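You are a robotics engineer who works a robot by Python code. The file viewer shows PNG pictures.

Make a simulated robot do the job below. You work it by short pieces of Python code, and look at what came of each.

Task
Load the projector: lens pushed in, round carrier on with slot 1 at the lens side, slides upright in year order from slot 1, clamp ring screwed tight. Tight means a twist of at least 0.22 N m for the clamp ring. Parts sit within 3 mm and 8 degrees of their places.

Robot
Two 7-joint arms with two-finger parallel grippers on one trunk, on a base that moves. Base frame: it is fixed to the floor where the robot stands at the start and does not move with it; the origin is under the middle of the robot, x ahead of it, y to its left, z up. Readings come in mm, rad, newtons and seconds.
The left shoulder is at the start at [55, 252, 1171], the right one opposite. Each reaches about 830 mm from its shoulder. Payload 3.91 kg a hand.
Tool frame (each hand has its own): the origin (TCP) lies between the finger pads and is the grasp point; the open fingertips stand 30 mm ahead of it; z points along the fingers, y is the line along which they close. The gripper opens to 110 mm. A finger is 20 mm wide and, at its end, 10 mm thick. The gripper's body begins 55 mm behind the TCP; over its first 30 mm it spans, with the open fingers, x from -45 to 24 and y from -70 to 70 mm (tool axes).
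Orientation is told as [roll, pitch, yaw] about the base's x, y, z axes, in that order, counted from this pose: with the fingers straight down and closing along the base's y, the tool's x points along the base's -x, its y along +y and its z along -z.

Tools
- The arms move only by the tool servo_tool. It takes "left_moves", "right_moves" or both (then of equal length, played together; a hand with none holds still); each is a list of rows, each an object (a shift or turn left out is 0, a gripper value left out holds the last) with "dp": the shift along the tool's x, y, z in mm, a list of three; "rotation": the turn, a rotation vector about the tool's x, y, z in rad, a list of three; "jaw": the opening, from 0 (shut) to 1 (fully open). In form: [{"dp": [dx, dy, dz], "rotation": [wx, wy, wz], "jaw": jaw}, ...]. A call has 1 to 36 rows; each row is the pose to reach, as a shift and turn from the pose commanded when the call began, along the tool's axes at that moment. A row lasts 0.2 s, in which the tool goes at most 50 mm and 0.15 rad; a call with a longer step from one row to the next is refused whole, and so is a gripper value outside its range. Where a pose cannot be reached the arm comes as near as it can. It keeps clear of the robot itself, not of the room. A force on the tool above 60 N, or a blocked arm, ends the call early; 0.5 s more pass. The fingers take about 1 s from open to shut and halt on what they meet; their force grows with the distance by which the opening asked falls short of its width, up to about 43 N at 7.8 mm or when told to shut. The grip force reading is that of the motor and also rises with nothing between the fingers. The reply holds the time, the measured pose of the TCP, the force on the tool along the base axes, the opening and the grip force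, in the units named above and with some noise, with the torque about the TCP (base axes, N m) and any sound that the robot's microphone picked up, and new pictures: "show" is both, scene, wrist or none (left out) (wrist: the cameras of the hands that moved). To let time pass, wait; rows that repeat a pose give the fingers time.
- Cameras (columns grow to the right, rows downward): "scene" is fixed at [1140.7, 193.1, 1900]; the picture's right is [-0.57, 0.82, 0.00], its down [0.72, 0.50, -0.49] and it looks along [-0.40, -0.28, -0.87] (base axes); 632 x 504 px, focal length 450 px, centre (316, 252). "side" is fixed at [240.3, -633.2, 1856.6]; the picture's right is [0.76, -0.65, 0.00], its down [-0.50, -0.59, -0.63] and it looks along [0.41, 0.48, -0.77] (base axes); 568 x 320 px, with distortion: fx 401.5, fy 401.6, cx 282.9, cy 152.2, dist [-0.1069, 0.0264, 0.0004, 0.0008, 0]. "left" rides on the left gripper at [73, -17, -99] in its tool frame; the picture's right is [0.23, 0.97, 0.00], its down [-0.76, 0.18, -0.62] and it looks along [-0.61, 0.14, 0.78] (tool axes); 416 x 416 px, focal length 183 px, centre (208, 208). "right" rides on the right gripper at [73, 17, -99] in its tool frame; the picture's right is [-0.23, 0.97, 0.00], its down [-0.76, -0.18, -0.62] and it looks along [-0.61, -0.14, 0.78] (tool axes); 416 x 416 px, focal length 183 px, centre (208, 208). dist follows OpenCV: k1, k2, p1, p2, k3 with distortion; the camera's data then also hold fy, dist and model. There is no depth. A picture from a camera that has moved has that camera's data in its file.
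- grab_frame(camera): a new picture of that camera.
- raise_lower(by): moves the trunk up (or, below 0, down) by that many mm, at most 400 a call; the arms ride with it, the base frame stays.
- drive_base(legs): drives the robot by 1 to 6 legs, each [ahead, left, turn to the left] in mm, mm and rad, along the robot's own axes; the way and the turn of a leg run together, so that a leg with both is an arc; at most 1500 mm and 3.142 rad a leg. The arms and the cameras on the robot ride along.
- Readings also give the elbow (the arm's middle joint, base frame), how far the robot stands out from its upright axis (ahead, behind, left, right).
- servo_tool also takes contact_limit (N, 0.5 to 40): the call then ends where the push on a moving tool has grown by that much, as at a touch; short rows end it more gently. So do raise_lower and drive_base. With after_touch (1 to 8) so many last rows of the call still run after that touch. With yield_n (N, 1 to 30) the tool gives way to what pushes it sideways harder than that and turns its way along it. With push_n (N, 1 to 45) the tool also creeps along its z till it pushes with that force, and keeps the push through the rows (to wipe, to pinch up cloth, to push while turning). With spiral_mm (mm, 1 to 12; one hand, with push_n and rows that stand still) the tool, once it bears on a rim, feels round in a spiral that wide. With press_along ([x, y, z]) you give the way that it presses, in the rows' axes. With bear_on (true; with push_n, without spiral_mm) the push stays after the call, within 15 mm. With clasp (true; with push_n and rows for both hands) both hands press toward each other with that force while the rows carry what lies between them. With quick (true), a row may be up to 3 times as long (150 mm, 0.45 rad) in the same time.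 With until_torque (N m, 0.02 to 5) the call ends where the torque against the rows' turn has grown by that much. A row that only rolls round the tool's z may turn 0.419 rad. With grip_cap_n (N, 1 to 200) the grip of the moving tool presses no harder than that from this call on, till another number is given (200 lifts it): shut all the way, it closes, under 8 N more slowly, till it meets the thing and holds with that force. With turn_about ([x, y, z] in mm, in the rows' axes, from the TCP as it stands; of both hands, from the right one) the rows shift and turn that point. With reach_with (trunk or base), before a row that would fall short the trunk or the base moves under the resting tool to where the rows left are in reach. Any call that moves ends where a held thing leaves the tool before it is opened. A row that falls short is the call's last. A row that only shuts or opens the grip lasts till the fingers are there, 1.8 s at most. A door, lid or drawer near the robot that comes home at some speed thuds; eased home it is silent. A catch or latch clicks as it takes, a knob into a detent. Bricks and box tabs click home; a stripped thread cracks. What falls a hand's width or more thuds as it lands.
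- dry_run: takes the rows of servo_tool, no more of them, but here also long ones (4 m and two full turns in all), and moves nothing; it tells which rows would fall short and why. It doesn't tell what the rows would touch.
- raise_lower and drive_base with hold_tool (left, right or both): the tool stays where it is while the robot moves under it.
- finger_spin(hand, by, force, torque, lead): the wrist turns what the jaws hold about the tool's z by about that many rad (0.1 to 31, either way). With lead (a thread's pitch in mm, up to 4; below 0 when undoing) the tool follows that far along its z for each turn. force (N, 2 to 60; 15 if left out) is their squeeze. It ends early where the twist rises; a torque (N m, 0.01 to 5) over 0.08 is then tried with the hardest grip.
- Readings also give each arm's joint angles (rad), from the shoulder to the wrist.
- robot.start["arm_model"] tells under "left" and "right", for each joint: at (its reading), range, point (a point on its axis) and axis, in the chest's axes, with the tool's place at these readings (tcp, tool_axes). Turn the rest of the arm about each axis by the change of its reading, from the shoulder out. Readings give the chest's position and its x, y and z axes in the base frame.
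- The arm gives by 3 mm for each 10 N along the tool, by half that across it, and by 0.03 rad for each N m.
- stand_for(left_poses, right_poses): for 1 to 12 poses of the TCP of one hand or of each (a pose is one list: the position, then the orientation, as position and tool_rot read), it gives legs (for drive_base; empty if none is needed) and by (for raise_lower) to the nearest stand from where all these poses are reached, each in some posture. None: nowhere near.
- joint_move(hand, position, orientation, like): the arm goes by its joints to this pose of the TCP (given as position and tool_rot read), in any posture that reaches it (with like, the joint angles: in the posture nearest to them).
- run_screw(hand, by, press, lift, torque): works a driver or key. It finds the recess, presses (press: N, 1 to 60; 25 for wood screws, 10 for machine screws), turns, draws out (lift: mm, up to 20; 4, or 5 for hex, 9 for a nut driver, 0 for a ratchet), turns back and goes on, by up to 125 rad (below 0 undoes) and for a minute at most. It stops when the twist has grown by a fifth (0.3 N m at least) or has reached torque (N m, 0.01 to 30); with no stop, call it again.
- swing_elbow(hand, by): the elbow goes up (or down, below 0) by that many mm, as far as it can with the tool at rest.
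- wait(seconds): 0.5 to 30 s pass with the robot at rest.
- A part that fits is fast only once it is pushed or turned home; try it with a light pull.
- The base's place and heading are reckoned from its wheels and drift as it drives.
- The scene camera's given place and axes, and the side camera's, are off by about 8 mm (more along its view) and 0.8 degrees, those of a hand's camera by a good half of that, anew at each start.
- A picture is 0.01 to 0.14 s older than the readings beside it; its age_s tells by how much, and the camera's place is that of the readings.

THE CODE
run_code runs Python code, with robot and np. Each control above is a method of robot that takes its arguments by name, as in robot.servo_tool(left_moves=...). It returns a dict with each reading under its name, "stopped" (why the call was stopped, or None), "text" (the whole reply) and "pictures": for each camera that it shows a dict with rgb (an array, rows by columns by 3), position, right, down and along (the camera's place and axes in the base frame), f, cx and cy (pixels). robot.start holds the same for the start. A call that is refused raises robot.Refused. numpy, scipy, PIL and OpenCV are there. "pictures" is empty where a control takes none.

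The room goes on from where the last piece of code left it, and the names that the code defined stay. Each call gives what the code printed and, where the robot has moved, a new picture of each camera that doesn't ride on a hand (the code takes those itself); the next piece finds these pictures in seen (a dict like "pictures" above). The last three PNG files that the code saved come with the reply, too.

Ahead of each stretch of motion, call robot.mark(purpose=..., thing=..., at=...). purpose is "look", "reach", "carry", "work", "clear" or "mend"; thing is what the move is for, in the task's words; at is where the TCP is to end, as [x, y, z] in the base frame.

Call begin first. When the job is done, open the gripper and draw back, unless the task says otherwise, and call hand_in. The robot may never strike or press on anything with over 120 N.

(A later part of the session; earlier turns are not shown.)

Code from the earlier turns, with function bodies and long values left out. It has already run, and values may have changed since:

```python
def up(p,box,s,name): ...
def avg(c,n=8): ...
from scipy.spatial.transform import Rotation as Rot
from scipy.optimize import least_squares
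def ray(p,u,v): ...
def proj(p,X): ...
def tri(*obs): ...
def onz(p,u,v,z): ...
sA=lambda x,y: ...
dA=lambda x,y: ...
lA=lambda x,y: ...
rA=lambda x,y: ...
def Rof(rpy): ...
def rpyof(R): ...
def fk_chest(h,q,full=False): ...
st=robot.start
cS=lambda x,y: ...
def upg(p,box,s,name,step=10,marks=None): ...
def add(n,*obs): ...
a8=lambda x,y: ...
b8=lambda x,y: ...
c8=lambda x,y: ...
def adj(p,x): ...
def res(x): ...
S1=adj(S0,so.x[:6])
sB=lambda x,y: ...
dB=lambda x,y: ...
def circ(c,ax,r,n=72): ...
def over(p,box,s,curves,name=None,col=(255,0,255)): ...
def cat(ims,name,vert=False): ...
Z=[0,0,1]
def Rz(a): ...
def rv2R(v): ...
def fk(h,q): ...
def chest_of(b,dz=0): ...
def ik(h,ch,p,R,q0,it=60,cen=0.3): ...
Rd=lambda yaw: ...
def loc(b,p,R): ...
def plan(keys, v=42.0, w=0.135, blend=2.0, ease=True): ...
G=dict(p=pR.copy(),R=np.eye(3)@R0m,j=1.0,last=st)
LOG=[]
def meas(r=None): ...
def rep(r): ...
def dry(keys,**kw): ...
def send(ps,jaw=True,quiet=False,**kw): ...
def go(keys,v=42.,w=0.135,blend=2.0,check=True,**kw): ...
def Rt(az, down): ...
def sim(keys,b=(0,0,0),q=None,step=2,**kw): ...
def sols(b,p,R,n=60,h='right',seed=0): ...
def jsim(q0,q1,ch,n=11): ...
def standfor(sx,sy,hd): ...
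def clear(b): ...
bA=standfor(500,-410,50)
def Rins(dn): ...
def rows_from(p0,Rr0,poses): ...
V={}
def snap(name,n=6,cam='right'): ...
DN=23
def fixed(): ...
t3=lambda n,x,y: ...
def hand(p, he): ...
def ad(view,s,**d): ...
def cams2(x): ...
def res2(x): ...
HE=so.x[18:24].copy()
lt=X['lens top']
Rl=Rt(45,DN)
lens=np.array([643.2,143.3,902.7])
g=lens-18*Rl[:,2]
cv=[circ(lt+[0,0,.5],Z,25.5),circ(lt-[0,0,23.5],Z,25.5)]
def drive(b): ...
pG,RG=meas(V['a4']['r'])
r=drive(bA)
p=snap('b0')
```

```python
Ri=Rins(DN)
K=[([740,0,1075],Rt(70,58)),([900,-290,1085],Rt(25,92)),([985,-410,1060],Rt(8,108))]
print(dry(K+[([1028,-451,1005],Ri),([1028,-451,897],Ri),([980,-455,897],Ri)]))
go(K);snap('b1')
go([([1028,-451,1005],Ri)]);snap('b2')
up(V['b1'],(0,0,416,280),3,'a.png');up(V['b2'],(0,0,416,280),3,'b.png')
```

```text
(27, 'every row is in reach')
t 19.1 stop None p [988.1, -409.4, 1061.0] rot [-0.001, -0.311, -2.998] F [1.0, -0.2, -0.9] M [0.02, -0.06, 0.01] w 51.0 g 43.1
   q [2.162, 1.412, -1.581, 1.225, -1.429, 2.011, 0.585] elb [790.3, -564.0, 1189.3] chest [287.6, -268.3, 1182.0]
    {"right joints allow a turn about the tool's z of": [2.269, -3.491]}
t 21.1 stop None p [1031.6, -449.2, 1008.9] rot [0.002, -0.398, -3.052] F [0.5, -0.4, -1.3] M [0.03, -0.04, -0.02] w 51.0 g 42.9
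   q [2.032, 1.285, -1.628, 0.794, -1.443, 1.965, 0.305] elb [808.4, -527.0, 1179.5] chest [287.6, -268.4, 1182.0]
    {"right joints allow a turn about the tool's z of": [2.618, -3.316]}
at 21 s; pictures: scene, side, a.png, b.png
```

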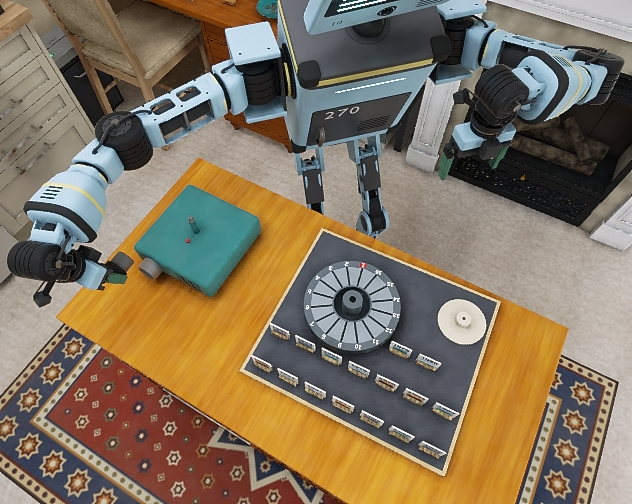

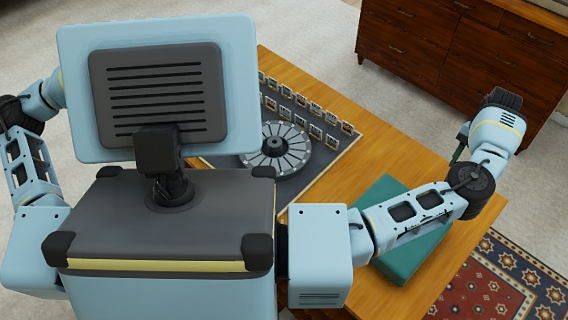

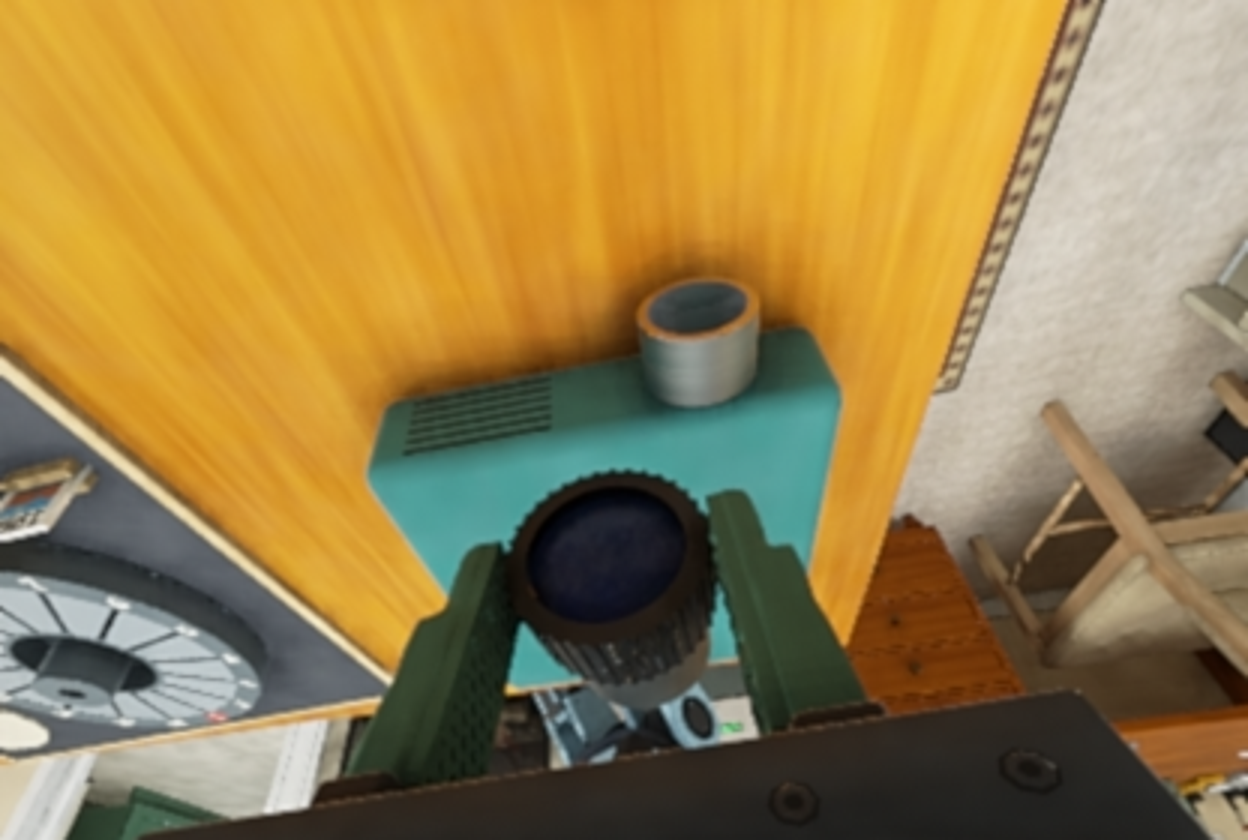

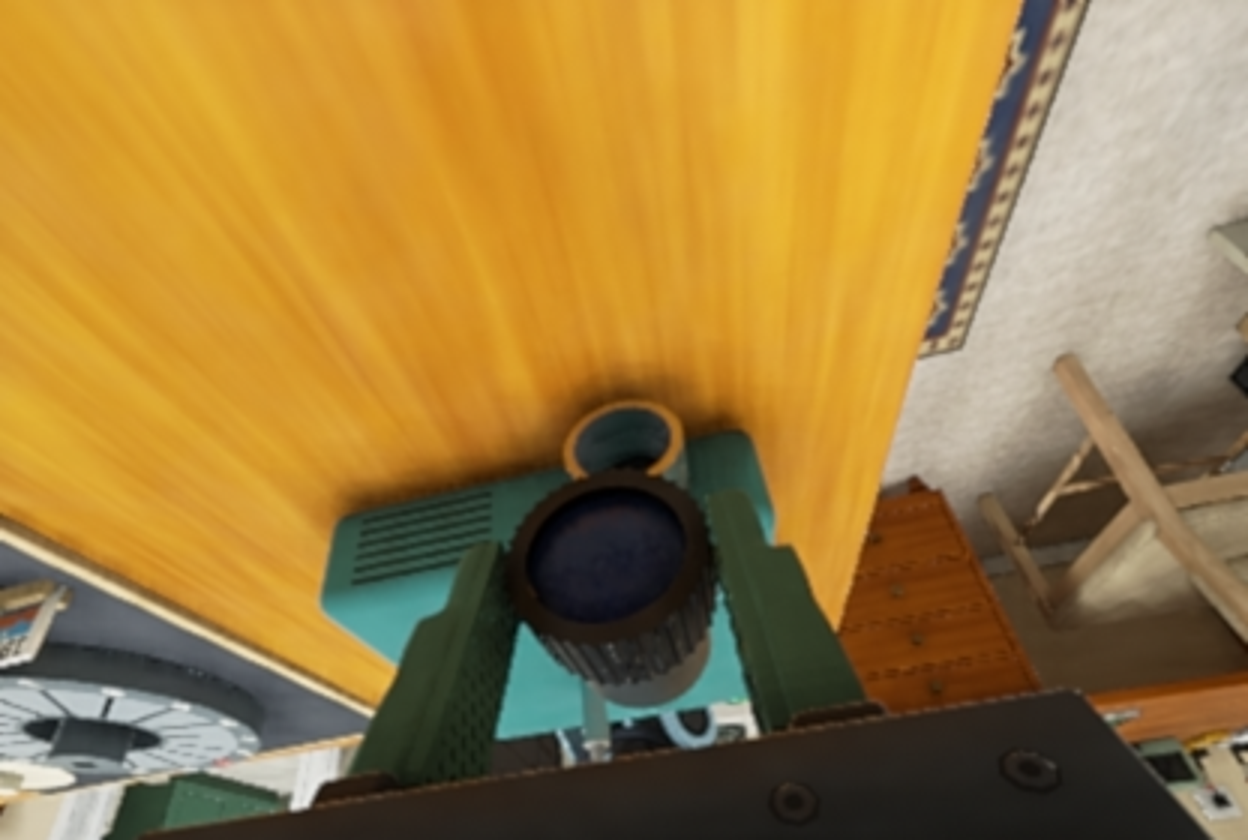

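```python
from scipy.ndimage import map_coordinates,gaussian_filter1d
def chan(p,w=(.3,.5,.2)): return p['rgb'].astype(float)@np.array(w,float)
def profile(I,uv,n,S,dt=0.1):
    s=np.arange(-S,S+1e-6,dt);q=uv[:,None,:]+s[None,:,None]*n[:,None,:]
    return s,map_coordinates(I,[q[...,1]-.5,q[...,0]-.5],order=3,mode='nearest')
def normals(p,Xs,Ts):
    uv=proj(p,Xs);t=proj(p,Xs+0.01*Ts)-uv;t/=np.linalg.norm(t,axis=1)[:,None];return uv,np.c_[-t[:,1],t[:,0]]
def find_edge(p,I,Xs,Ts,Ns,S=3,thr=6):
    # intensity rises along 3D direction Ns
    uv,n=normals(p,Xs,Ts);sg=np.sign(np.sum((proj(p,Xs+0.01*Ns)-uv)*n,1));n=n*sg[:,None]
    s,pr=profile(I,uv,n,S+1.5);g=gaussian_filter1d(pr,4,axis=1,order=1)*10
    g2=np.where(np.abs(s)[None]<=S,g,-1e9);k=g2.argmax(1);ok=(g2.max(1)>thr)&(np.abs(s[k])<S-.05)
    H,W=I.shape;ok&=(uv[:,0]>2)&(uv[:,0]<W-2)&(uv[:,1]>2)&(uv[:,1]<H-2)
    return uv+s[k][:,None]*n,n,ok
def find_line(p,I,Xs,Ts,S=3,thr=10,sig=8):
    # dark line centre
    uv,n=normals(p,Xs,Ts);s,pr=profile(I,uv,n,S+4);g=gaussian_filter1d(pr,sig,axis=1)
    g2=np.where(np.abs(s)[None]<=S,g,1e9);k=g2.argmin(1);ok=(np.abs(s[k])<S-.05)&(g.max(1)-g2.min(1)>thr)
    H,W=I.shape;ok&=(uv[:,0]>2)&(uv[:,0]<W-2)&(uv[:,1]>2)&(uv[:,1]<H-2)
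    return uv+s[k][:,None]*n,n,ok
B1,B2=hand(V['b1'],HE),hand(V['b2'],HE)
print(tri((B1,699/3,307/3),(B2,623/3,441/3)))
for a,b in [((417,399),(364,518)),((551,376),(492,494)),((404,454),(352,584)),((551,429),(488,560))]: print(tri((B1,a[0]/3,a[1]/3),(B2,b[0]/3,b[1]/3)))
ang=np.linspace(0,2*np.pi,72,endpoint=False)
def ringpts(c,yaw,r):
    u=np.array([-np.sin(yaw),np.cos(yaw),0]);N=np.cos(ang)[:,None]*u+np.sin(ang)[:,None]*np.array([0,0,1.]);T=-np.sin(ang)[:,None]*u+np.cos(ang)[:,None]*np.array([0,0,1.])
    return c+r*N,T,N
x=np.r_[tri((B1,699/3,307/3),(B2,623/3,441/3))[0],np.radians(5),21,26]
for it in range(4):
    ob=[]
    for p,m in [(B1,ang>-1),(B2,(np.sin(ang)<0.55))]:
        I=chan(p,(1,0,-.5))
        Xs,T,N=ringpts(x[:3],x[3],x[4]);o,n,ok=find_edge(p,I,Xs,T,N,S=2);ob.append((p,4,o,n,ok&m))
        Xs,T,N=ringpts(x[:3],x[3],x[5]);o,n,ok=find_edge(p,I,Xs,T,-N,S=1.5);ob.append((p,5,o,n,ok&m))
    f=lambda x:np.concatenate([np.sum((proj(p,ringpts(x[:3],x[3],x[k])[0])-o)*n,1)[ok]*(1 if k==4 else .5) for p,k,o,n,ok in ob])
    s=least_squares(f,x,loss='soft_l1',f_scale=.2);x=s.x
print(x,np.degrees(x[3]),np.std(s.fun),len(s.fun),np.sqrt(np.diag(np.linalg.inv(s.jac.T@s.jac)))*.2)
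xs=x.copy();ax=np.array([np.cos(x[3]),np.sin(x[3]),0])
cv=[circ(x[:3],ax,x[4]),circ(x[:3],ax,x[5]),circ(x[:3]-32*ax,ax,x[5])]
cat([over(B1,(200,80,270,150),9,cv),over(B2,(175,115,245,185),9,cv)],'a.png')
```

```text
(array([ 961.1, -454.5,  880.6]), [1.2, 1.2])
(array([ 921.4, -308.6,  863.2]), [0.7, 0.7])
(array([ 927.5, -381.9,  866.5]), [0.5, 0.5])
(array([ 918.4, -306.4,  903.8]), [0.9, 0.9])
(array([ 926.8, -381.2,  908.5]), [1.1, 1.1])
[ 961.6  -453.68  881.96    0.06   22.02   27.59] 3.3595288015156215 0.3812415010127157 216 [0.18 0.08 0.29 0.   0.07 0.1 ]
at 21 s; pictures: a.png
```

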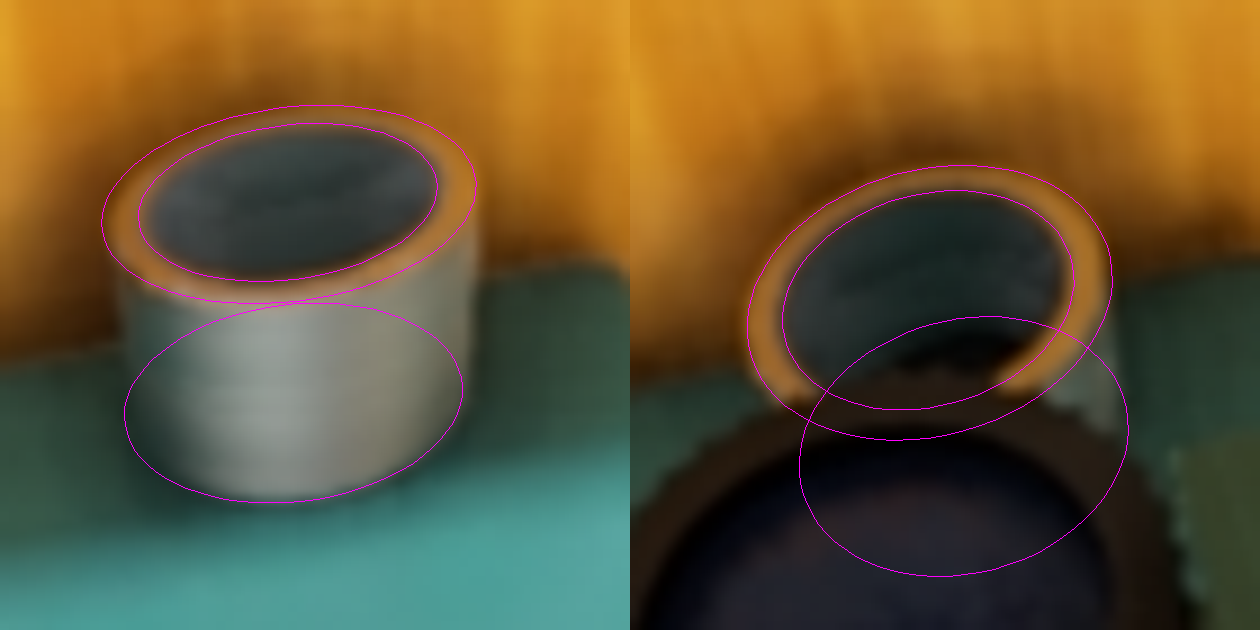

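```python
V['R0']['r']={k:v for k,v in st.items() if k!='pictures'}
np.set_printoptions(precision=4)
for k,p in V.items():
    pm,Rm=meas(p['r']);M=np.c_[p['right'],p['down'],p['along']]
    T,R,_,_=fk('right',p['r']['right_joint angles']);cR=np.array(p['r']['chest axes']).T
    print(k,(Rm.T@(p['position']-pm)).round(1),Rot.from_matrix(Rm.T@M).as_rotvec(),p['age_s'],'fk-meas',(cR@T+p['r']['chest position']-pm).round(1),Rot.from_matrix(cR@R@Rm.T).as_rotvec())
np.set_printoptions(precision=2)
for i in range(3):
    r=robot.grab_frame(camera='right');print(r.keys(),{k:v for k,v in r['pictures']['right'].items() if k!='rgb'})
```

```text
a1 [ 73.   16.7 -99.2] [-0.4788 -0.6052  1.723 ] 0.024 fk-meas [-0.1  0.7 -0.7] [-0.0007 -0.0001  0.0013]
a2 [ 73.1  16.8 -99.2] [-0.4751 -0.6013  1.7238] 0.041 fk-meas [ 0.2  0.4 -0.5] [ 0.0017 -0.001  -0.0001]
R0 [ 74.6  17.7 -98.2] [-0.4781 -0.6042  1.723 ] 0.053 fk-meas [ 0.4  0.7 -1. ] [-0.0039 -0.0004 -0.0004]
a3 [ 73.   15.4 -98.4] [-0.48   -0.6003  1.7247] 0.03 fk-meas [ 0.9  1.2 -0.2] [ 0.0006 -0.0027 -0.0016]
a4 [ 73.2  15.3 -98.4] [-0.4824 -0.6003  1.7256] 0.035 fk-meas [ 0.6  1.3 -1. ] [-0.0003  0.0006 -0.0028]
a5 [ 73.9  18.  -98.9] [-0.4805 -0.6006  1.7244] 0.042 fk-meas [1.2 1.1 0.3] [ 0.0007 -0.0014 -0.0019]
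b0 [ 74.2  15.3 -99.4] [-0.4766 -0.6034  1.7219] 0.048 fk-meas [-1.1 -0.8  1.7] [0.001  0.0006 0.0011]
b1 [ 72.2  16.9 -99.4] [-0.4788 -0.6021  1.7235] 0.053 fk-meas [-0.4  0.2  0.9] [ 0.0014 -0.0006 -0.0012]
b2 [ 72.4  17.3 -97.3] [-0.4778 -0.6041  1.7233] 0.028 fk-meas [-0.7 -0.5  0.1] [0.0014 0.0001 0.0013]
dict_keys(['stopped', 'text', 'taken', 'pictures']) {'position': array([1137.2, -456.9, 1070.6]), 'right': array([-0.12, -0.99,  0.09]), 'down': array([-0.47,  0.14,  0.87]), 'along': array([-0.87,  0.06, -0.49]), 'f': 183.2, 'cx': 208.0, 'cy': 208.0, 'age_s': 0.028}
dict_keys(['stopped', 'text', 'taken', 'pictures']) {'position': array([1137.2, -456.9, 1070.6]), 'right': array([-0.12, -0.99,  0.09]), 'down': array([-0.47,  0.14,  0.87]), 'along': array([-0.87,  0.06, -0.49]), 'f': 183.2, 'cx': 208.0, 'cy': 208.0, 'age_s': 0.028}
dict_keys(['stopped', 'text', 'taken', 'pictures']) {'position': array([1137.2, -456.9, 1070.6]), 'right': array([-0.12, -0.99,  0.09]), 'down': array([-0.47,  0.14,  0.87]), 'along': array([-0.87,  0.06, -0.49]), 'f': 183.2, 'cx': 208.0, 'cy': 208.0, 'age_s': 0.028}
at 21 s; pictures: none, as the robot has not moved
```

```python
M0=Rot.from_rotvec([-0.4787,-0.6025,1.7235]).as_matrix();c_t=np.array([73.3,16.7,-98.7])
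def camat(pT,RT,rgb=None,he=None):
    M=RT@M0;q=dict(position=np.array(pT)+RT@c_t,right=M[:,0],down=M[:,1],along=M[:,2],f=183.2,cx=208.,cy=208.,rgb=rgb)
    return hand(q,HE if he is None else he)
def toolcam(p): return camat(np.zeros(3),np.eye(3),p['rgb'])
lt_t=RG.T@(np.array([643.2,143.3,909.5])-pG);la_t=RG.T@np.array([0,0,1.]);print(lt_t,la_t)
lt_t[1]=0;la_t[1]=0
cv=[circ(lt_t,la_t,25.5),circ(lt_t,la_t,19.5),circ(lt_t-24*la_t,la_t,25.5),circ(lt_t-56*la_t,la_t,20.5)]
cat([over(toolcam(V[k]),(160,145,250,245),7,cv) for k in ('a5','b2')],'a.png')
cat([upg(V['b1'],(115,110,200,165),12,None),upg(V['b2'],(100,150,185,205),12,None)],'b.png',True)
```

```text
[ 7.36 -0.5  15.23] [ 0.92 -0.   -0.39]
at 21 s; pictures: a.png, b.png
```

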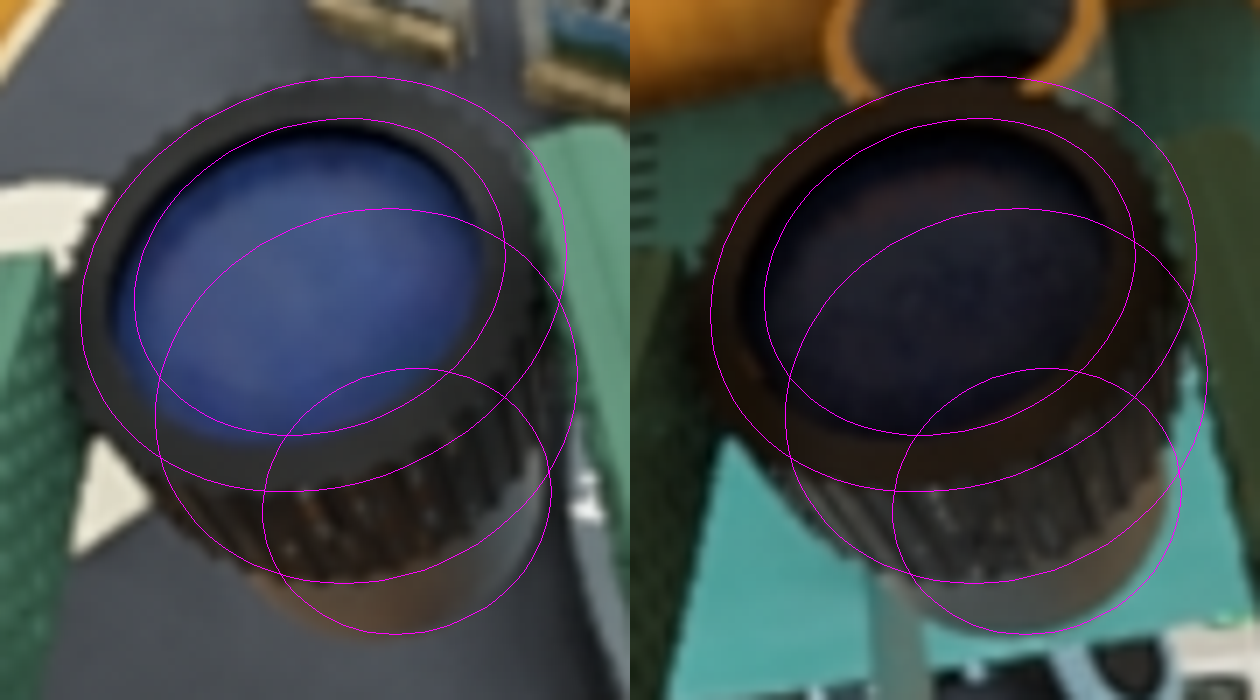

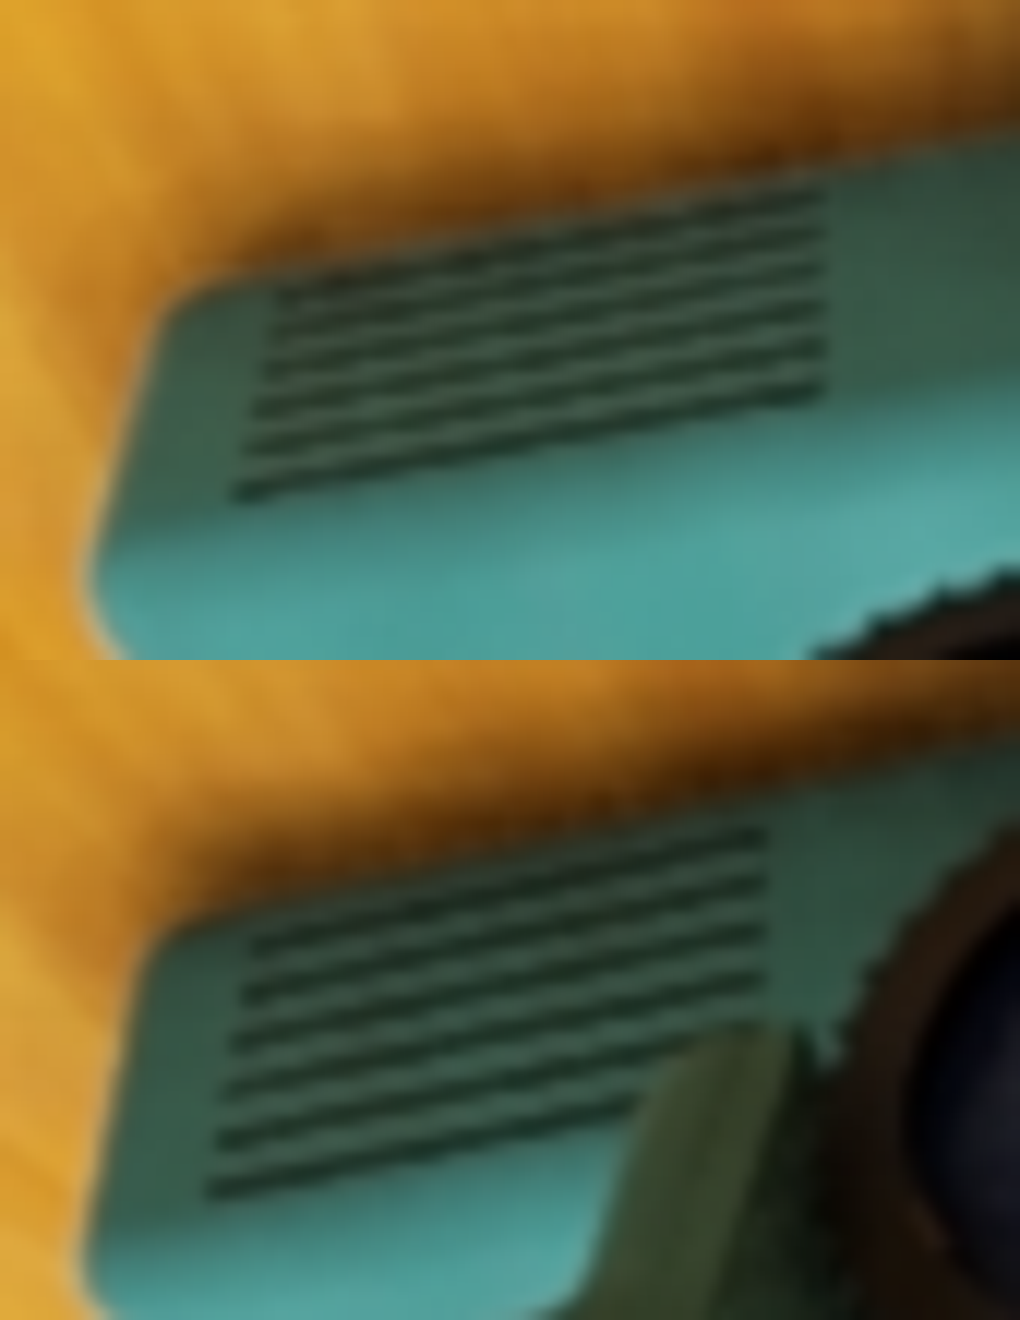

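```python
import time
def cring(c,ax,r,n=72):
    ax=ax/np.linalg.norm(ax);u=np.array([0,1.,0]);u=u-ax*(u@ax);u/=np.linalg.norm(u);v=np.cross(ax,u);a=np.linspace(0,2*np.pi,n,endpoint=False)[:,None]
    N=np.cos(a)*u+np.sin(a)*v;return c+r*N,-np.sin(a)*u+np.cos(a)*v,N
# lens in the tool frame: top centre (3), pitch, inner radius, rear radius, length
def lensfit(views,x):
    x0=x.copy()
    for it in range(4):
        ob=[]
        for k,use_in,use_rear in views:
            p=toolcam(V[k]);ax=np.array([np.cos(x[3]),0,-np.sin(x[3])])
            if use_in:
                Xs,T,N=cring(x[:3],ax,x[4]);uv=proj(p,Xs)
                o,n,ok=find_edge(p,chan(p,(1,0,0)),Xs,T,N,S=1.5,thr=5);ob.append((p,0,o,n,ok&(uv[:,1]<192)))
                o,n,ok=find_edge(p,chan(p,(-1,0,1)),Xs,T,-N,S=1.5,thr=5);ob.append((p,0,o,n,ok&(uv[:,1]>=192)))
            if use_rear:
                Xs,T,N=cring(x[:3]-x[6]*ax,ax,x[5]);uv=proj(p,Xs)
                o,n,ok=find_edge(p,chan(p,(0,.5,.5)),Xs,T,N,S=2,thr=10);ob.append((p,1,o,n,ok&(uv[:,1]>222)&(uv[:,0]>213)))
        def f(x):
            ax=np.array([np.cos(x[3]),0,-np.sin(x[3])])
            r=[np.sum((proj(p,cring(x[:3]-k*x[6]*ax,ax,x[4+k])[0])-o)*n,1)[ok]/.4 for p,k,o,n,ok in ob]
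            return np.concatenate(r+[(x-x0)[[0,2,3,5,6]]/[1,1,.003,.5,1]])
        s=least_squares(f,x,loss='soft_l1');x=s.x
    return x,s
xl,s=lensfit([('a4',1,0),('a5',1,0),('b0',1,0),('b1',0,1),('b2',0,1)],np.r_[lt_t[0],-2.4,lt_t[2],np.arctan2(-la_t[2],la_t[0]),19.5,20.5,56]);print(xl,np.degrees(xl[3]),np.std(s.fun))
HE[:3]+=M0.T@np.array([0,-xl[1],0]);xl[1]=0;print(HE)
la_t=np.array([np.cos(xl[3]),0,-np.sin(xl[3])]);lt_t=xl[:3].copy()
cv=[circ(lt_t,la_t,25.5),circ(lt_t,la_t,xl[4]),circ(lt_t-24*la_t,la_t,25.5),circ(lt_t-xl[6]*la_t,la_t,xl[5])]
cat([over(toolcam(V[k]),(160,145,250,245),7,cv) for k in ('a5','b2')],'a.png')
def mpose(p):
    pm,Rm=meas(p['r']);M=np.c_[p['right'],p['down'],p['along']];Rc=Rot.from_matrix(M@M0.T).as_matrix();pc=p['position']-Rc@c_t
    return (pm+pc)/2,Rm@rv2R(Rot.from_matrix(Rm.T@Rc).as_rotvec()/2)
def vcam(k,d=np.zeros(6),he=None):
    pT,RT=mpose(V[k]);return camat(pT+d[:3],rv2R(d[3:6])@RT,V[k]['rgb'],he)
# projector face: mouth(3), yaw, r_in, r_out, tube length, vent y1,y2,z0,dz
def vent(x,k,t):
    a=np.array([np.cos(x[3]),np.sin(x[3]),0]);u=np.array([-a[1],a[0],0]);t=np.atleast_1d(t)
    return x[:3]-x[6]*a+(x[7]+t[:,None]*(x[8]-x[7]))*u+[0,0,x[9]+k*x[10]],np.tile(u,(len(t),1))
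ENDS={'b1':[(0,1,115+276/12,110+292/12),(0,0,115+825/12,110+198/12),(5,1,115+232/12,110+495/12),(5,0,115+825/12,110+392/12)],
      'b2':[(0,1,100+250/12,150+287/12),(0,0,100+767/12,150+176/12),(5,1,100+205/12,150+533/12),(3,0,100+765/12,150+318/12)]}
def sockfit(x,views):
    tt=np.linspace(.06,.94,16);nv=len(views);x=np.r_[x[:11],np.zeros(6*nv)]
    def f(x):
        cs={k:vcam(k,x[11+6*i:17+6*i]) for i,k in enumerate(views)};r=[]
        for k in views:
            for j,t,u,v in ENDS.get(k,[]): r.append((proj(cs[k],vent(x,j,t)[0])[0]-[u,v])/.3)
        for k,fn,o,n,ok,w in ob: r.append(np.sum((proj(cs[k],fn(x))-o)*n,1)[ok]/w)
        r.append((x[11:].reshape(-1,6)/[.6,.6,.6,.0015,.0015,.0015]).ravel());r.append([(x[6]-32)/2])
        return np.concatenate(r)
    for it in range(4):
        ob=[]
        for i,k in enumerate(views):
            p=vcam(k,x[11+6*i:17+6*i])
            if k in('b1','b2'):
                m=ang>-1 if k=='b1' else np.sin(ang)<.55;I=chan(p,(1,0,-.5))
                Xs,T,N=ringpts(x[:3],x[3],x[4]);o,n,ok=find_edge(p,I,Xs,T,N,S=2);ob.append((k,lambda x:ringpts(x[:3],x[3],x[4])[0],o,n,ok&m,.3))
                Xs,T,N=ringpts(x[:3],x[3],x[5]);o,n,ok=find_edge(p,I,Xs,T,-N,S=1.5);ob.append((k,lambda x:ringpts(x[:3],x[3],x[5])[0],o,n,ok&m,.7))
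            if k=='b1':
                fb=lambda x:ringpts(x[:3]-x[6]*np.array([np.cos(x[3]),np.sin(x[3]),0]),x[3],x[5]-.7)
                Xs,T,N=fb(x);o,n,ok=find_edge(p,chan(p,(1,0,0)),Xs,T,-N,S=2,thr=12);ob.append((k,lambda x:fb(x)[0],o,n,ok&(np.sin(ang)>.8),.4))
            if it>0:
              for j in range(6):
                Xs,T=vent(x,j,tt);o,n,ok=find_line(p,chan(p,(0,1,0)),Xs,T,S=1.2,thr=8,sig=5);ob.append((k,lambda x,j=j:vent(x,j,tt)[0],o,n,ok&(~fmask(o)),.25))
        s=least_squares(f,x,loss='soft_l1',x_scale='jac');x=s.x
    print(x[:11],np.degrees(x[3]),np.std(s.fun));print(x[11:].reshape(-1,6)*[1,1,1,1e3,1e3,1e3]);return x,s
def fmask(o): return (o[:,0]>150-(o[:,1]-182)*.55)&(o[:,1]>179)
xs,s=sockfit(np.r_[xs,32,75,150,-18,8],['b1','b2']);print(np.sqrt(np.diag(np.linalg.inv(s.jac.T@s.jac)))[:11])
```

```text
[ 7.45 -2.66 15.23  0.4  19.76 20.7  55.83] 23.10988219354022 0.46756079436077036
[ 2.99 -0.43 -0.81 -0.    0.    0.  ]
[ 964.   -455.96  883.59    0.08   21.7    27.08   31.54   74.67  149.25  -18.68    8.02] 4.351678935910308 0.4150949801032968
[[ 0.23  0.51 -0.1   0.25 -3.21  0.16]
 [-0.23 -0.51  0.1  -0.18 -0.17  0.  ]]
[1.86 0.69 2.55 0.   0.25 0.33 0.4  0.89 1.73 0.4  0.09]
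at 21 s; pictures: a.png
```

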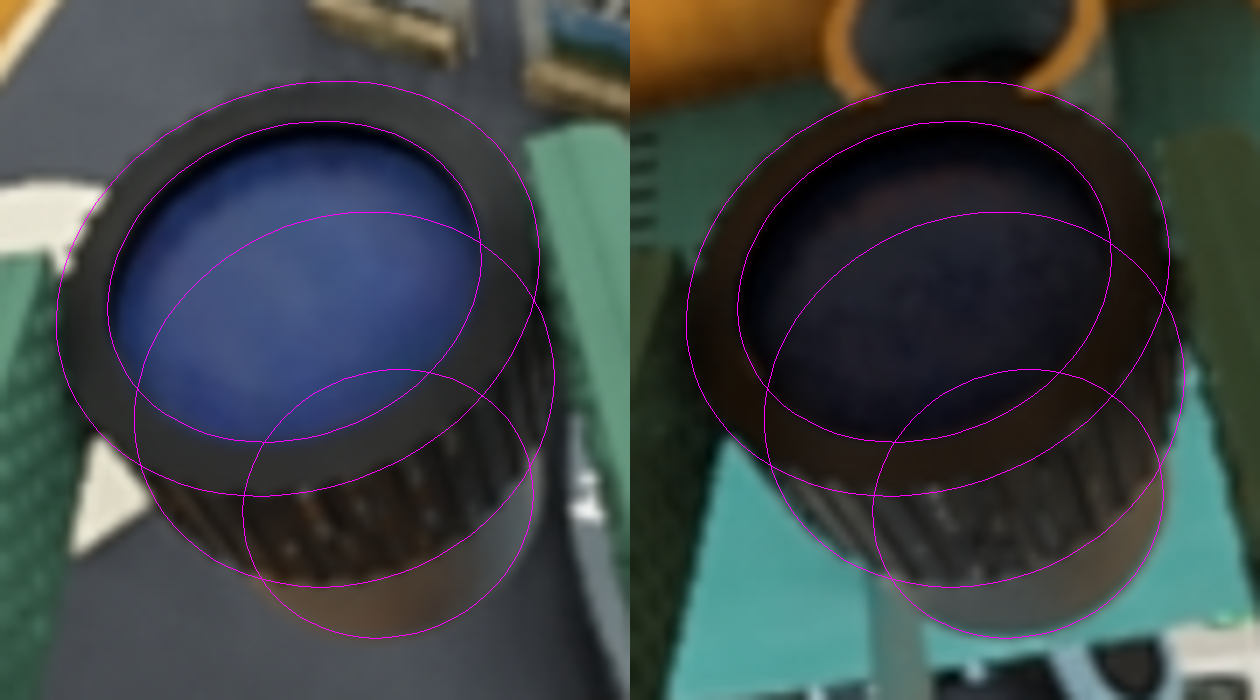

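```python
G['p'],G['R']=mpose(V['b2'])
def lenspose(mouth,yaw,gap):
    a=np.array([np.cos(yaw),np.sin(yaw),0]);R=Rt(np.degrees(yaw),90+np.degrees(xl[3]))
    return mouth+a*(gap+xl[6])-R@lt_t,R
pp_,Ri=lenspose(np.array([963,-456,882.]),np.radians(4.6),10);print(pp_,Ri@la_t)
go([(pp_+[3,0,40],Ri),(pp_,Ri)],v=30);p=snap('b3')
def face(x): return [vent(x,j,[0,1])[0] for j in range(6)]+[ringpts(x[:3],x[3],x[4])[0]]
over(vcam('b3'),(0,0,416,280),3,face(xs),'a.png')
S3,D3=fixed();up(S3,(110,235,180,300),12,'b.png')
print(mpose(V['b3'])[0])
```

```text
[1027.75 -450.79  898.93] [1.   0.08 0.  ]
t 22.8 stop None p [1026.5, -450.9, 898.0] rot [0.004, -0.404, -3.063] F [-0.2, 0.0, -0.4] M [0.02, -0.03, -0.01] w 51.0 g 42.8
   q [1.749, 1.248, -1.641, 0.744, -1.309, 1.721, 0.258] elb [809.1, -514.9, 1142.9] chest [287.6, -268.4, 1182.1]
    {"right joints allow a turn about the tool's z of": [2.793, -3.142]}
[1026.06 -451.92  898.44]
at 23 s; pictures: scene, side, a.png, b.png
```

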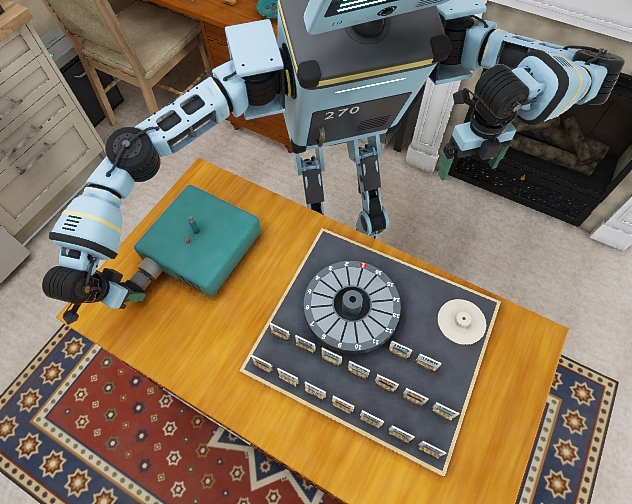

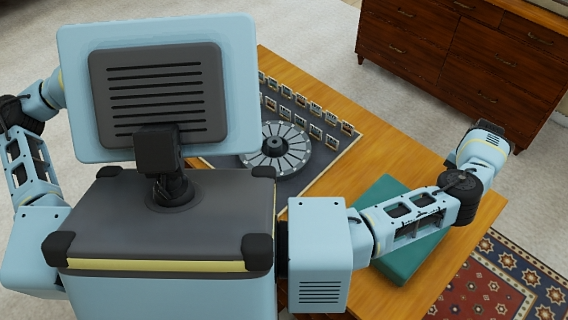

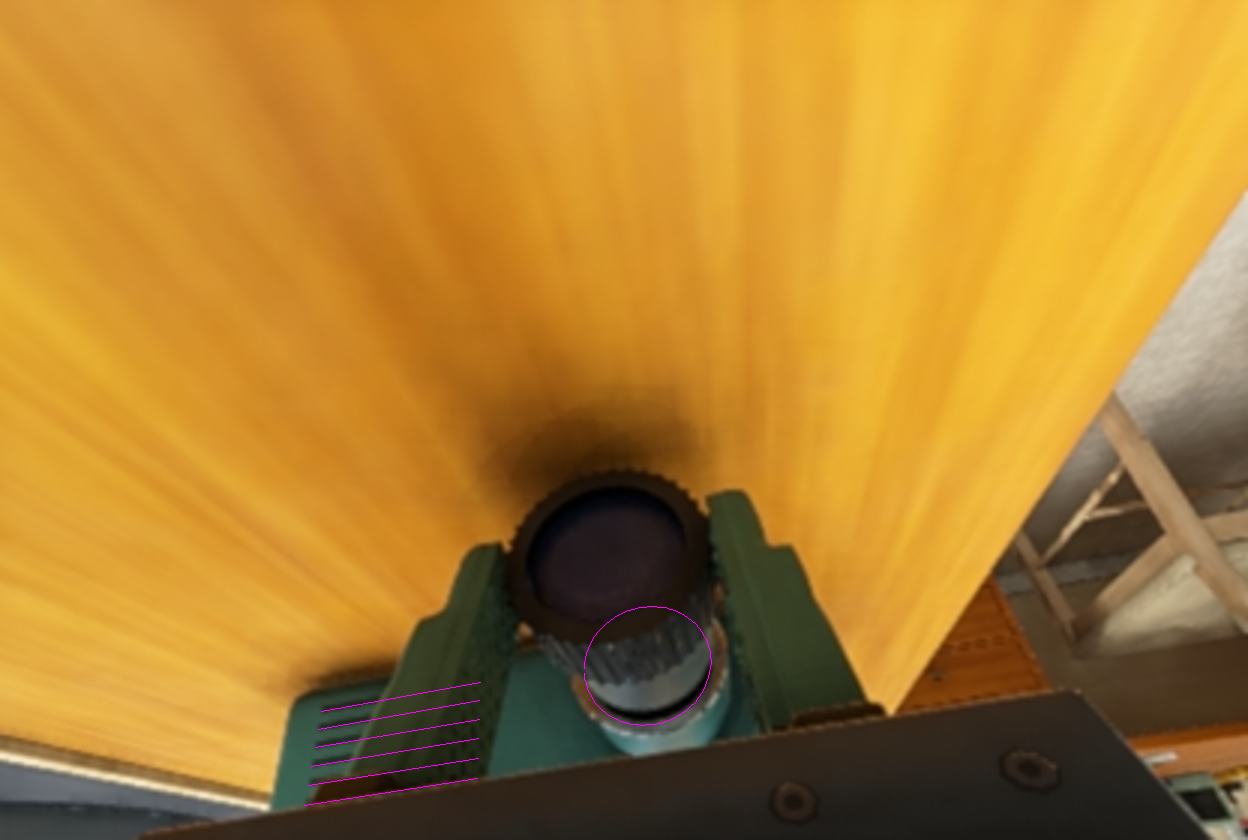

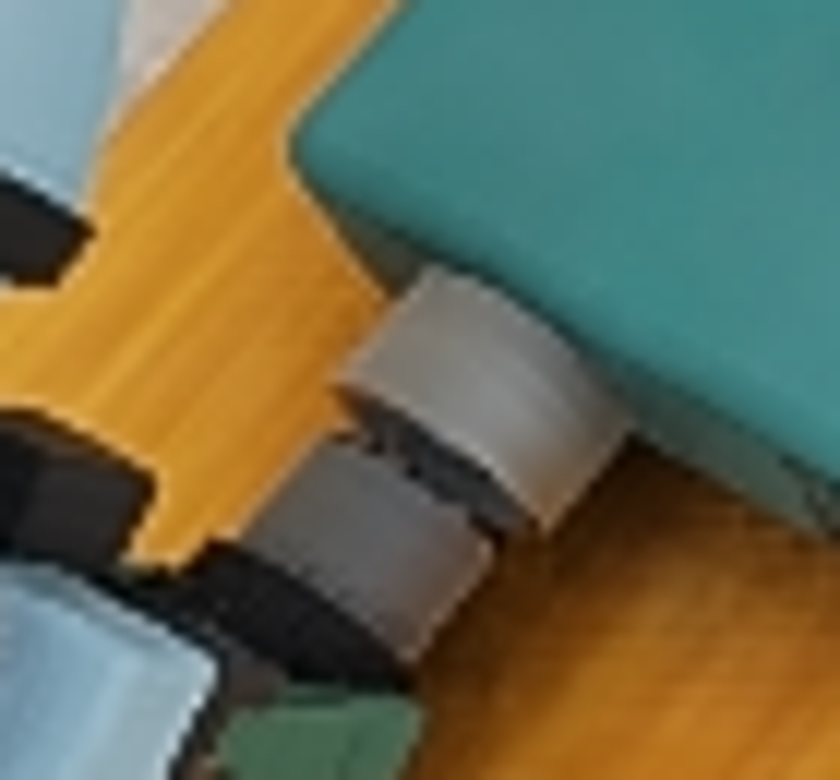

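```python
p=vcam('b3');rg=lambda x,r:circ(x[:3],[np.cos(x[3]),np.sin(x[3]),0],r)
cat([upg(p,(185,195,250,258),10,None),over(p,(185,195,250,258),10,[rg(xs,xs[4]),rg(xs,xs[5])])],'a.png')
q=dict(p);q['rgb']=np.clip(p['rgb']*2.,0,255).astype(np.uint8)
cat([upg(q,(85,215,140,275),10,None),over(q,(85,215,140,275),10,face(xs))],'b.png')
```

```text
at 23 s; pictures: a.png, b.png
```

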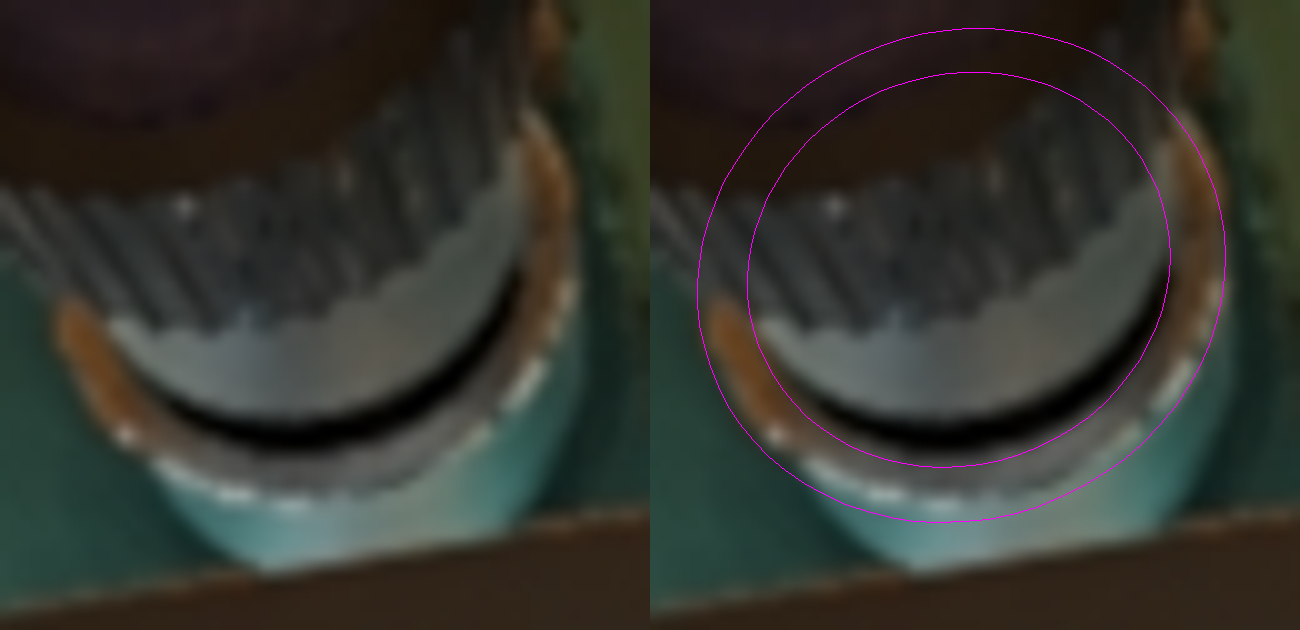

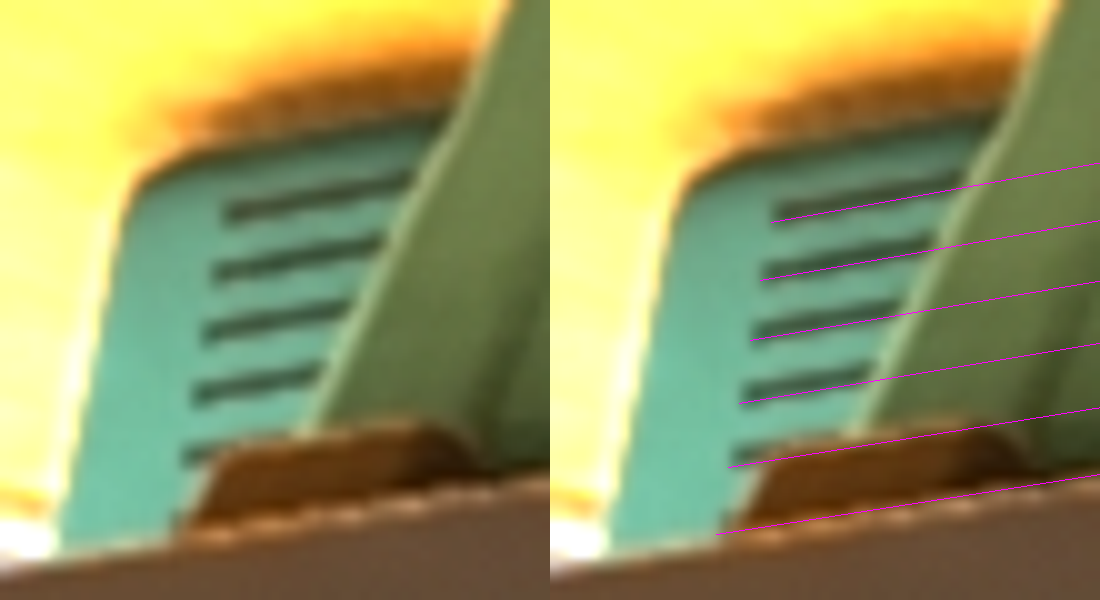

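```python
ENDS['b3']=[(0,1,85+22.2,215+21.5),(1,1,85+21.2,215+27.3),(2,1,85+20.3,215+33.4),(3,1,85+19.3,215+39.6),(4,1,85+18.2,215+45.8)]
import inspect
def sockfit3(x):
    views=['b1','b2','b3'];tt=np.linspace(.06,.94,16);x=np.r_[x[:11],np.zeros(18)]
    def f(x):
        cs={k:vcam(k,x[11+6*i:17+6*i]) for i,k in enumerate(views)};r=[]
        for k in views:
            for j,t,u,v in ENDS.get(k,[]): r.append((proj(cs[k],vent(x,j,t)[0])[0]-[u,v])/.3)
        for k,fn,o,n,ok,w in ob: r.append(np.sum((proj(cs[k],fn(x))-o)*n,1)[ok]/w)
        r.append((x[11:].reshape(-1,6)/[.7,.7,.7,.002,.002,.002]).ravel());r.append([(x[6]-32)/2])
        return np.concatenate(r)
    for it in range(5):
        ob=[]
        for i,k in enumerate(views):
            p=vcam(k,x[11+6*i:17+6*i]);fi=lambda x:ringpts(x[:3],x[3],x[4])[0]
            Xs,T,N=ringpts(x[:3],x[3],x[4])
            if k=='b3':
                o,n,ok=find_edge(p,chan(p,(1,0,0)),Xs,T,N,S=2);ob.append((k,fi,o,n,ok&(np.sin(ang)>.35),.3));continue
            m=ang>-1 if k=='b1' else np.sin(ang)<.55;I=chan(p,(1,0,-.3))
            o,n,ok=find_edge(p,I,Xs,T,N,S=2);ob.append((k,fi,o,n,ok&m,.3))
            if k=='b1':
                fb=lambda x:ringpts(x[:3]-x[6]*np.array([np.cos(x[3]),np.sin(x[3]),0]),x[3],26.3)
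                Xs,T,N=fb(x);o,n,ok=find_edge(p,chan(p,(1,0,0)),Xs,T,-N,S=2,thr=12);ob.append((k,lambda x:fb(x)[0],o,n,ok&(np.sin(ang)>.8),.6))
            for j in range(6):
                Xs,T=vent(x,j,tt);o,n,ok=find_line(p,chan(p,(0,1,0)),Xs,T,S=1.2,thr=8,sig=5);ob.append((k,lambda x,j=j:vent(x,j,tt)[0],o,n,ok&(~fmask(o)),.3))
        s=least_squares(f,x,loss='soft_l1',x_scale='jac');x=s.x
    print(x[:11],np.degrees(x[3]),np.std(s.fun));print(x[11:].reshape(-1,6)*[1,1,1,1e3,1e3,1e3]);return x,s
x3,s=sockfit3(xs)
pT,RT=mpose(V['b3']);pT=pT+x3[23:26];RT=rv2R(x3[26:29])@RT
a=np.array([np.cos(x3[3]),np.sin(x3[3]),0]);u=np.array([-a[1],a[0],0])
rear=pT+RT@(lt_t-xl[6]*la_t);d=rear-x3[:3];print('gap,left,up',d@a,d@u,d[2],'axis',RT@la_t@u,(RT@la_t)[2])
over(vcam('b3',x3[23:29]),(185,195,250,258),10,[rg(x3,x3[4])],'a.png')
```

```text
[   963.62   -456.22    882.43      0.08     21.81 103104.67     31.77     75.02    149.92    -18.79      8.06] 4.330817127561145 0.42625959695837706
[[ 0.14  0.44  0.01  0.5  -4.91  0.63]
 [ 0.06 -0.77 -0.14 -0.27 -0.79  0.04]
 [-0.2   0.15  0.13 -0.71 -0.09 -0.47]]
gap,left,up 7.43106905331142 -0.6227739598092588 -0.7539265860175419 axis 0.00510250190546677 -0.0005992282747433984
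at 23 s; pictures: a.png
```

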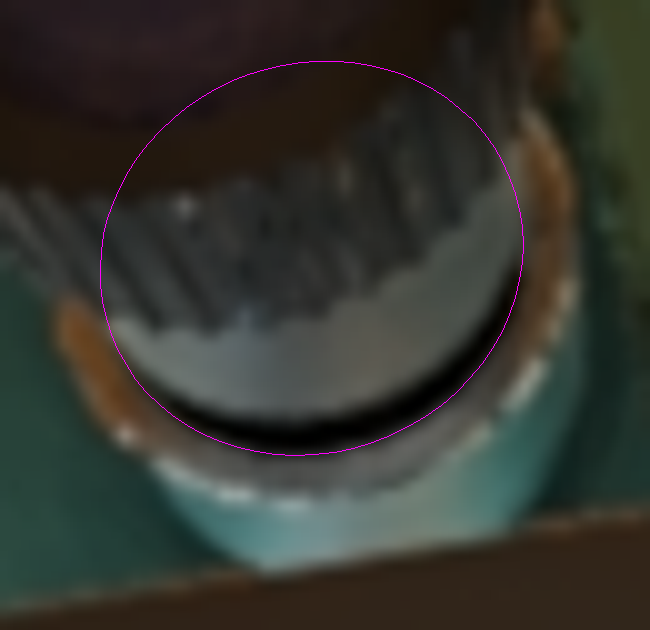

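```python
ax=a.copy();lat=u.copy();p0=G['p']+0.6*lat+[0,0,.5];Rh=G['R'].copy()
robot.mark(purpose='work',thing='lens',at=[float(v) for v in p0-39.5*ax])
m0=meas()[0]
r=send([(p0-d*ax,Rh) for d in (3,6,9,12,16,20,24,28,32,36,39,42)],contact_limit=7)
print(r['text'][:300]);d=meas()[0]-m0;print('in',-d@ax,'lat',d@lat,'up',d[2])
p=snap('b4');S4,D4=fixed()
cat([upg(p,(160,145,260,260),6,None),upg(S4,(115,240,180,297),12,None)],'a.png')
```

```text
t 25.5 stop None p [987.1, -454.3, 898.1] rot [-0.003, -0.407, -3.063] F [2.4, 0.2, -1.9] M [0.0, -0.07, -0.05] w 51.0 g 42.7
   q [1.733, 1.419, -1.627, 1.086, -1.293, 1.665, 0.424] elb [790.2, -570.6, 1153.1] chest [288.0, -268.5, 1182.0]
    {"right joints allow a turn about the tool's z of": [2.443, -3.316]}
time_s: 25.5
left_position: [419.7, 107.7, 1141.8]
left_tool_rot: [-0.001, 0.0, 0.866]
left_wrist_force: [0.5, 0.3, 0.5]
left_moment: [0.01, -0.01, 0.01]
left_gripper_width: 110.1
left_grasp_force: 0.0
left_joint angles: [2.169, 0.644, -1.306, 1.981, 1.881, -1.852, 1.403]
left_elbow: [152.9, 233.0, 
in 39.5442508632184 lat -0.41499839379043746 up 0.10000000000002274
at 26 s; pictures: scene, side, a.png
```

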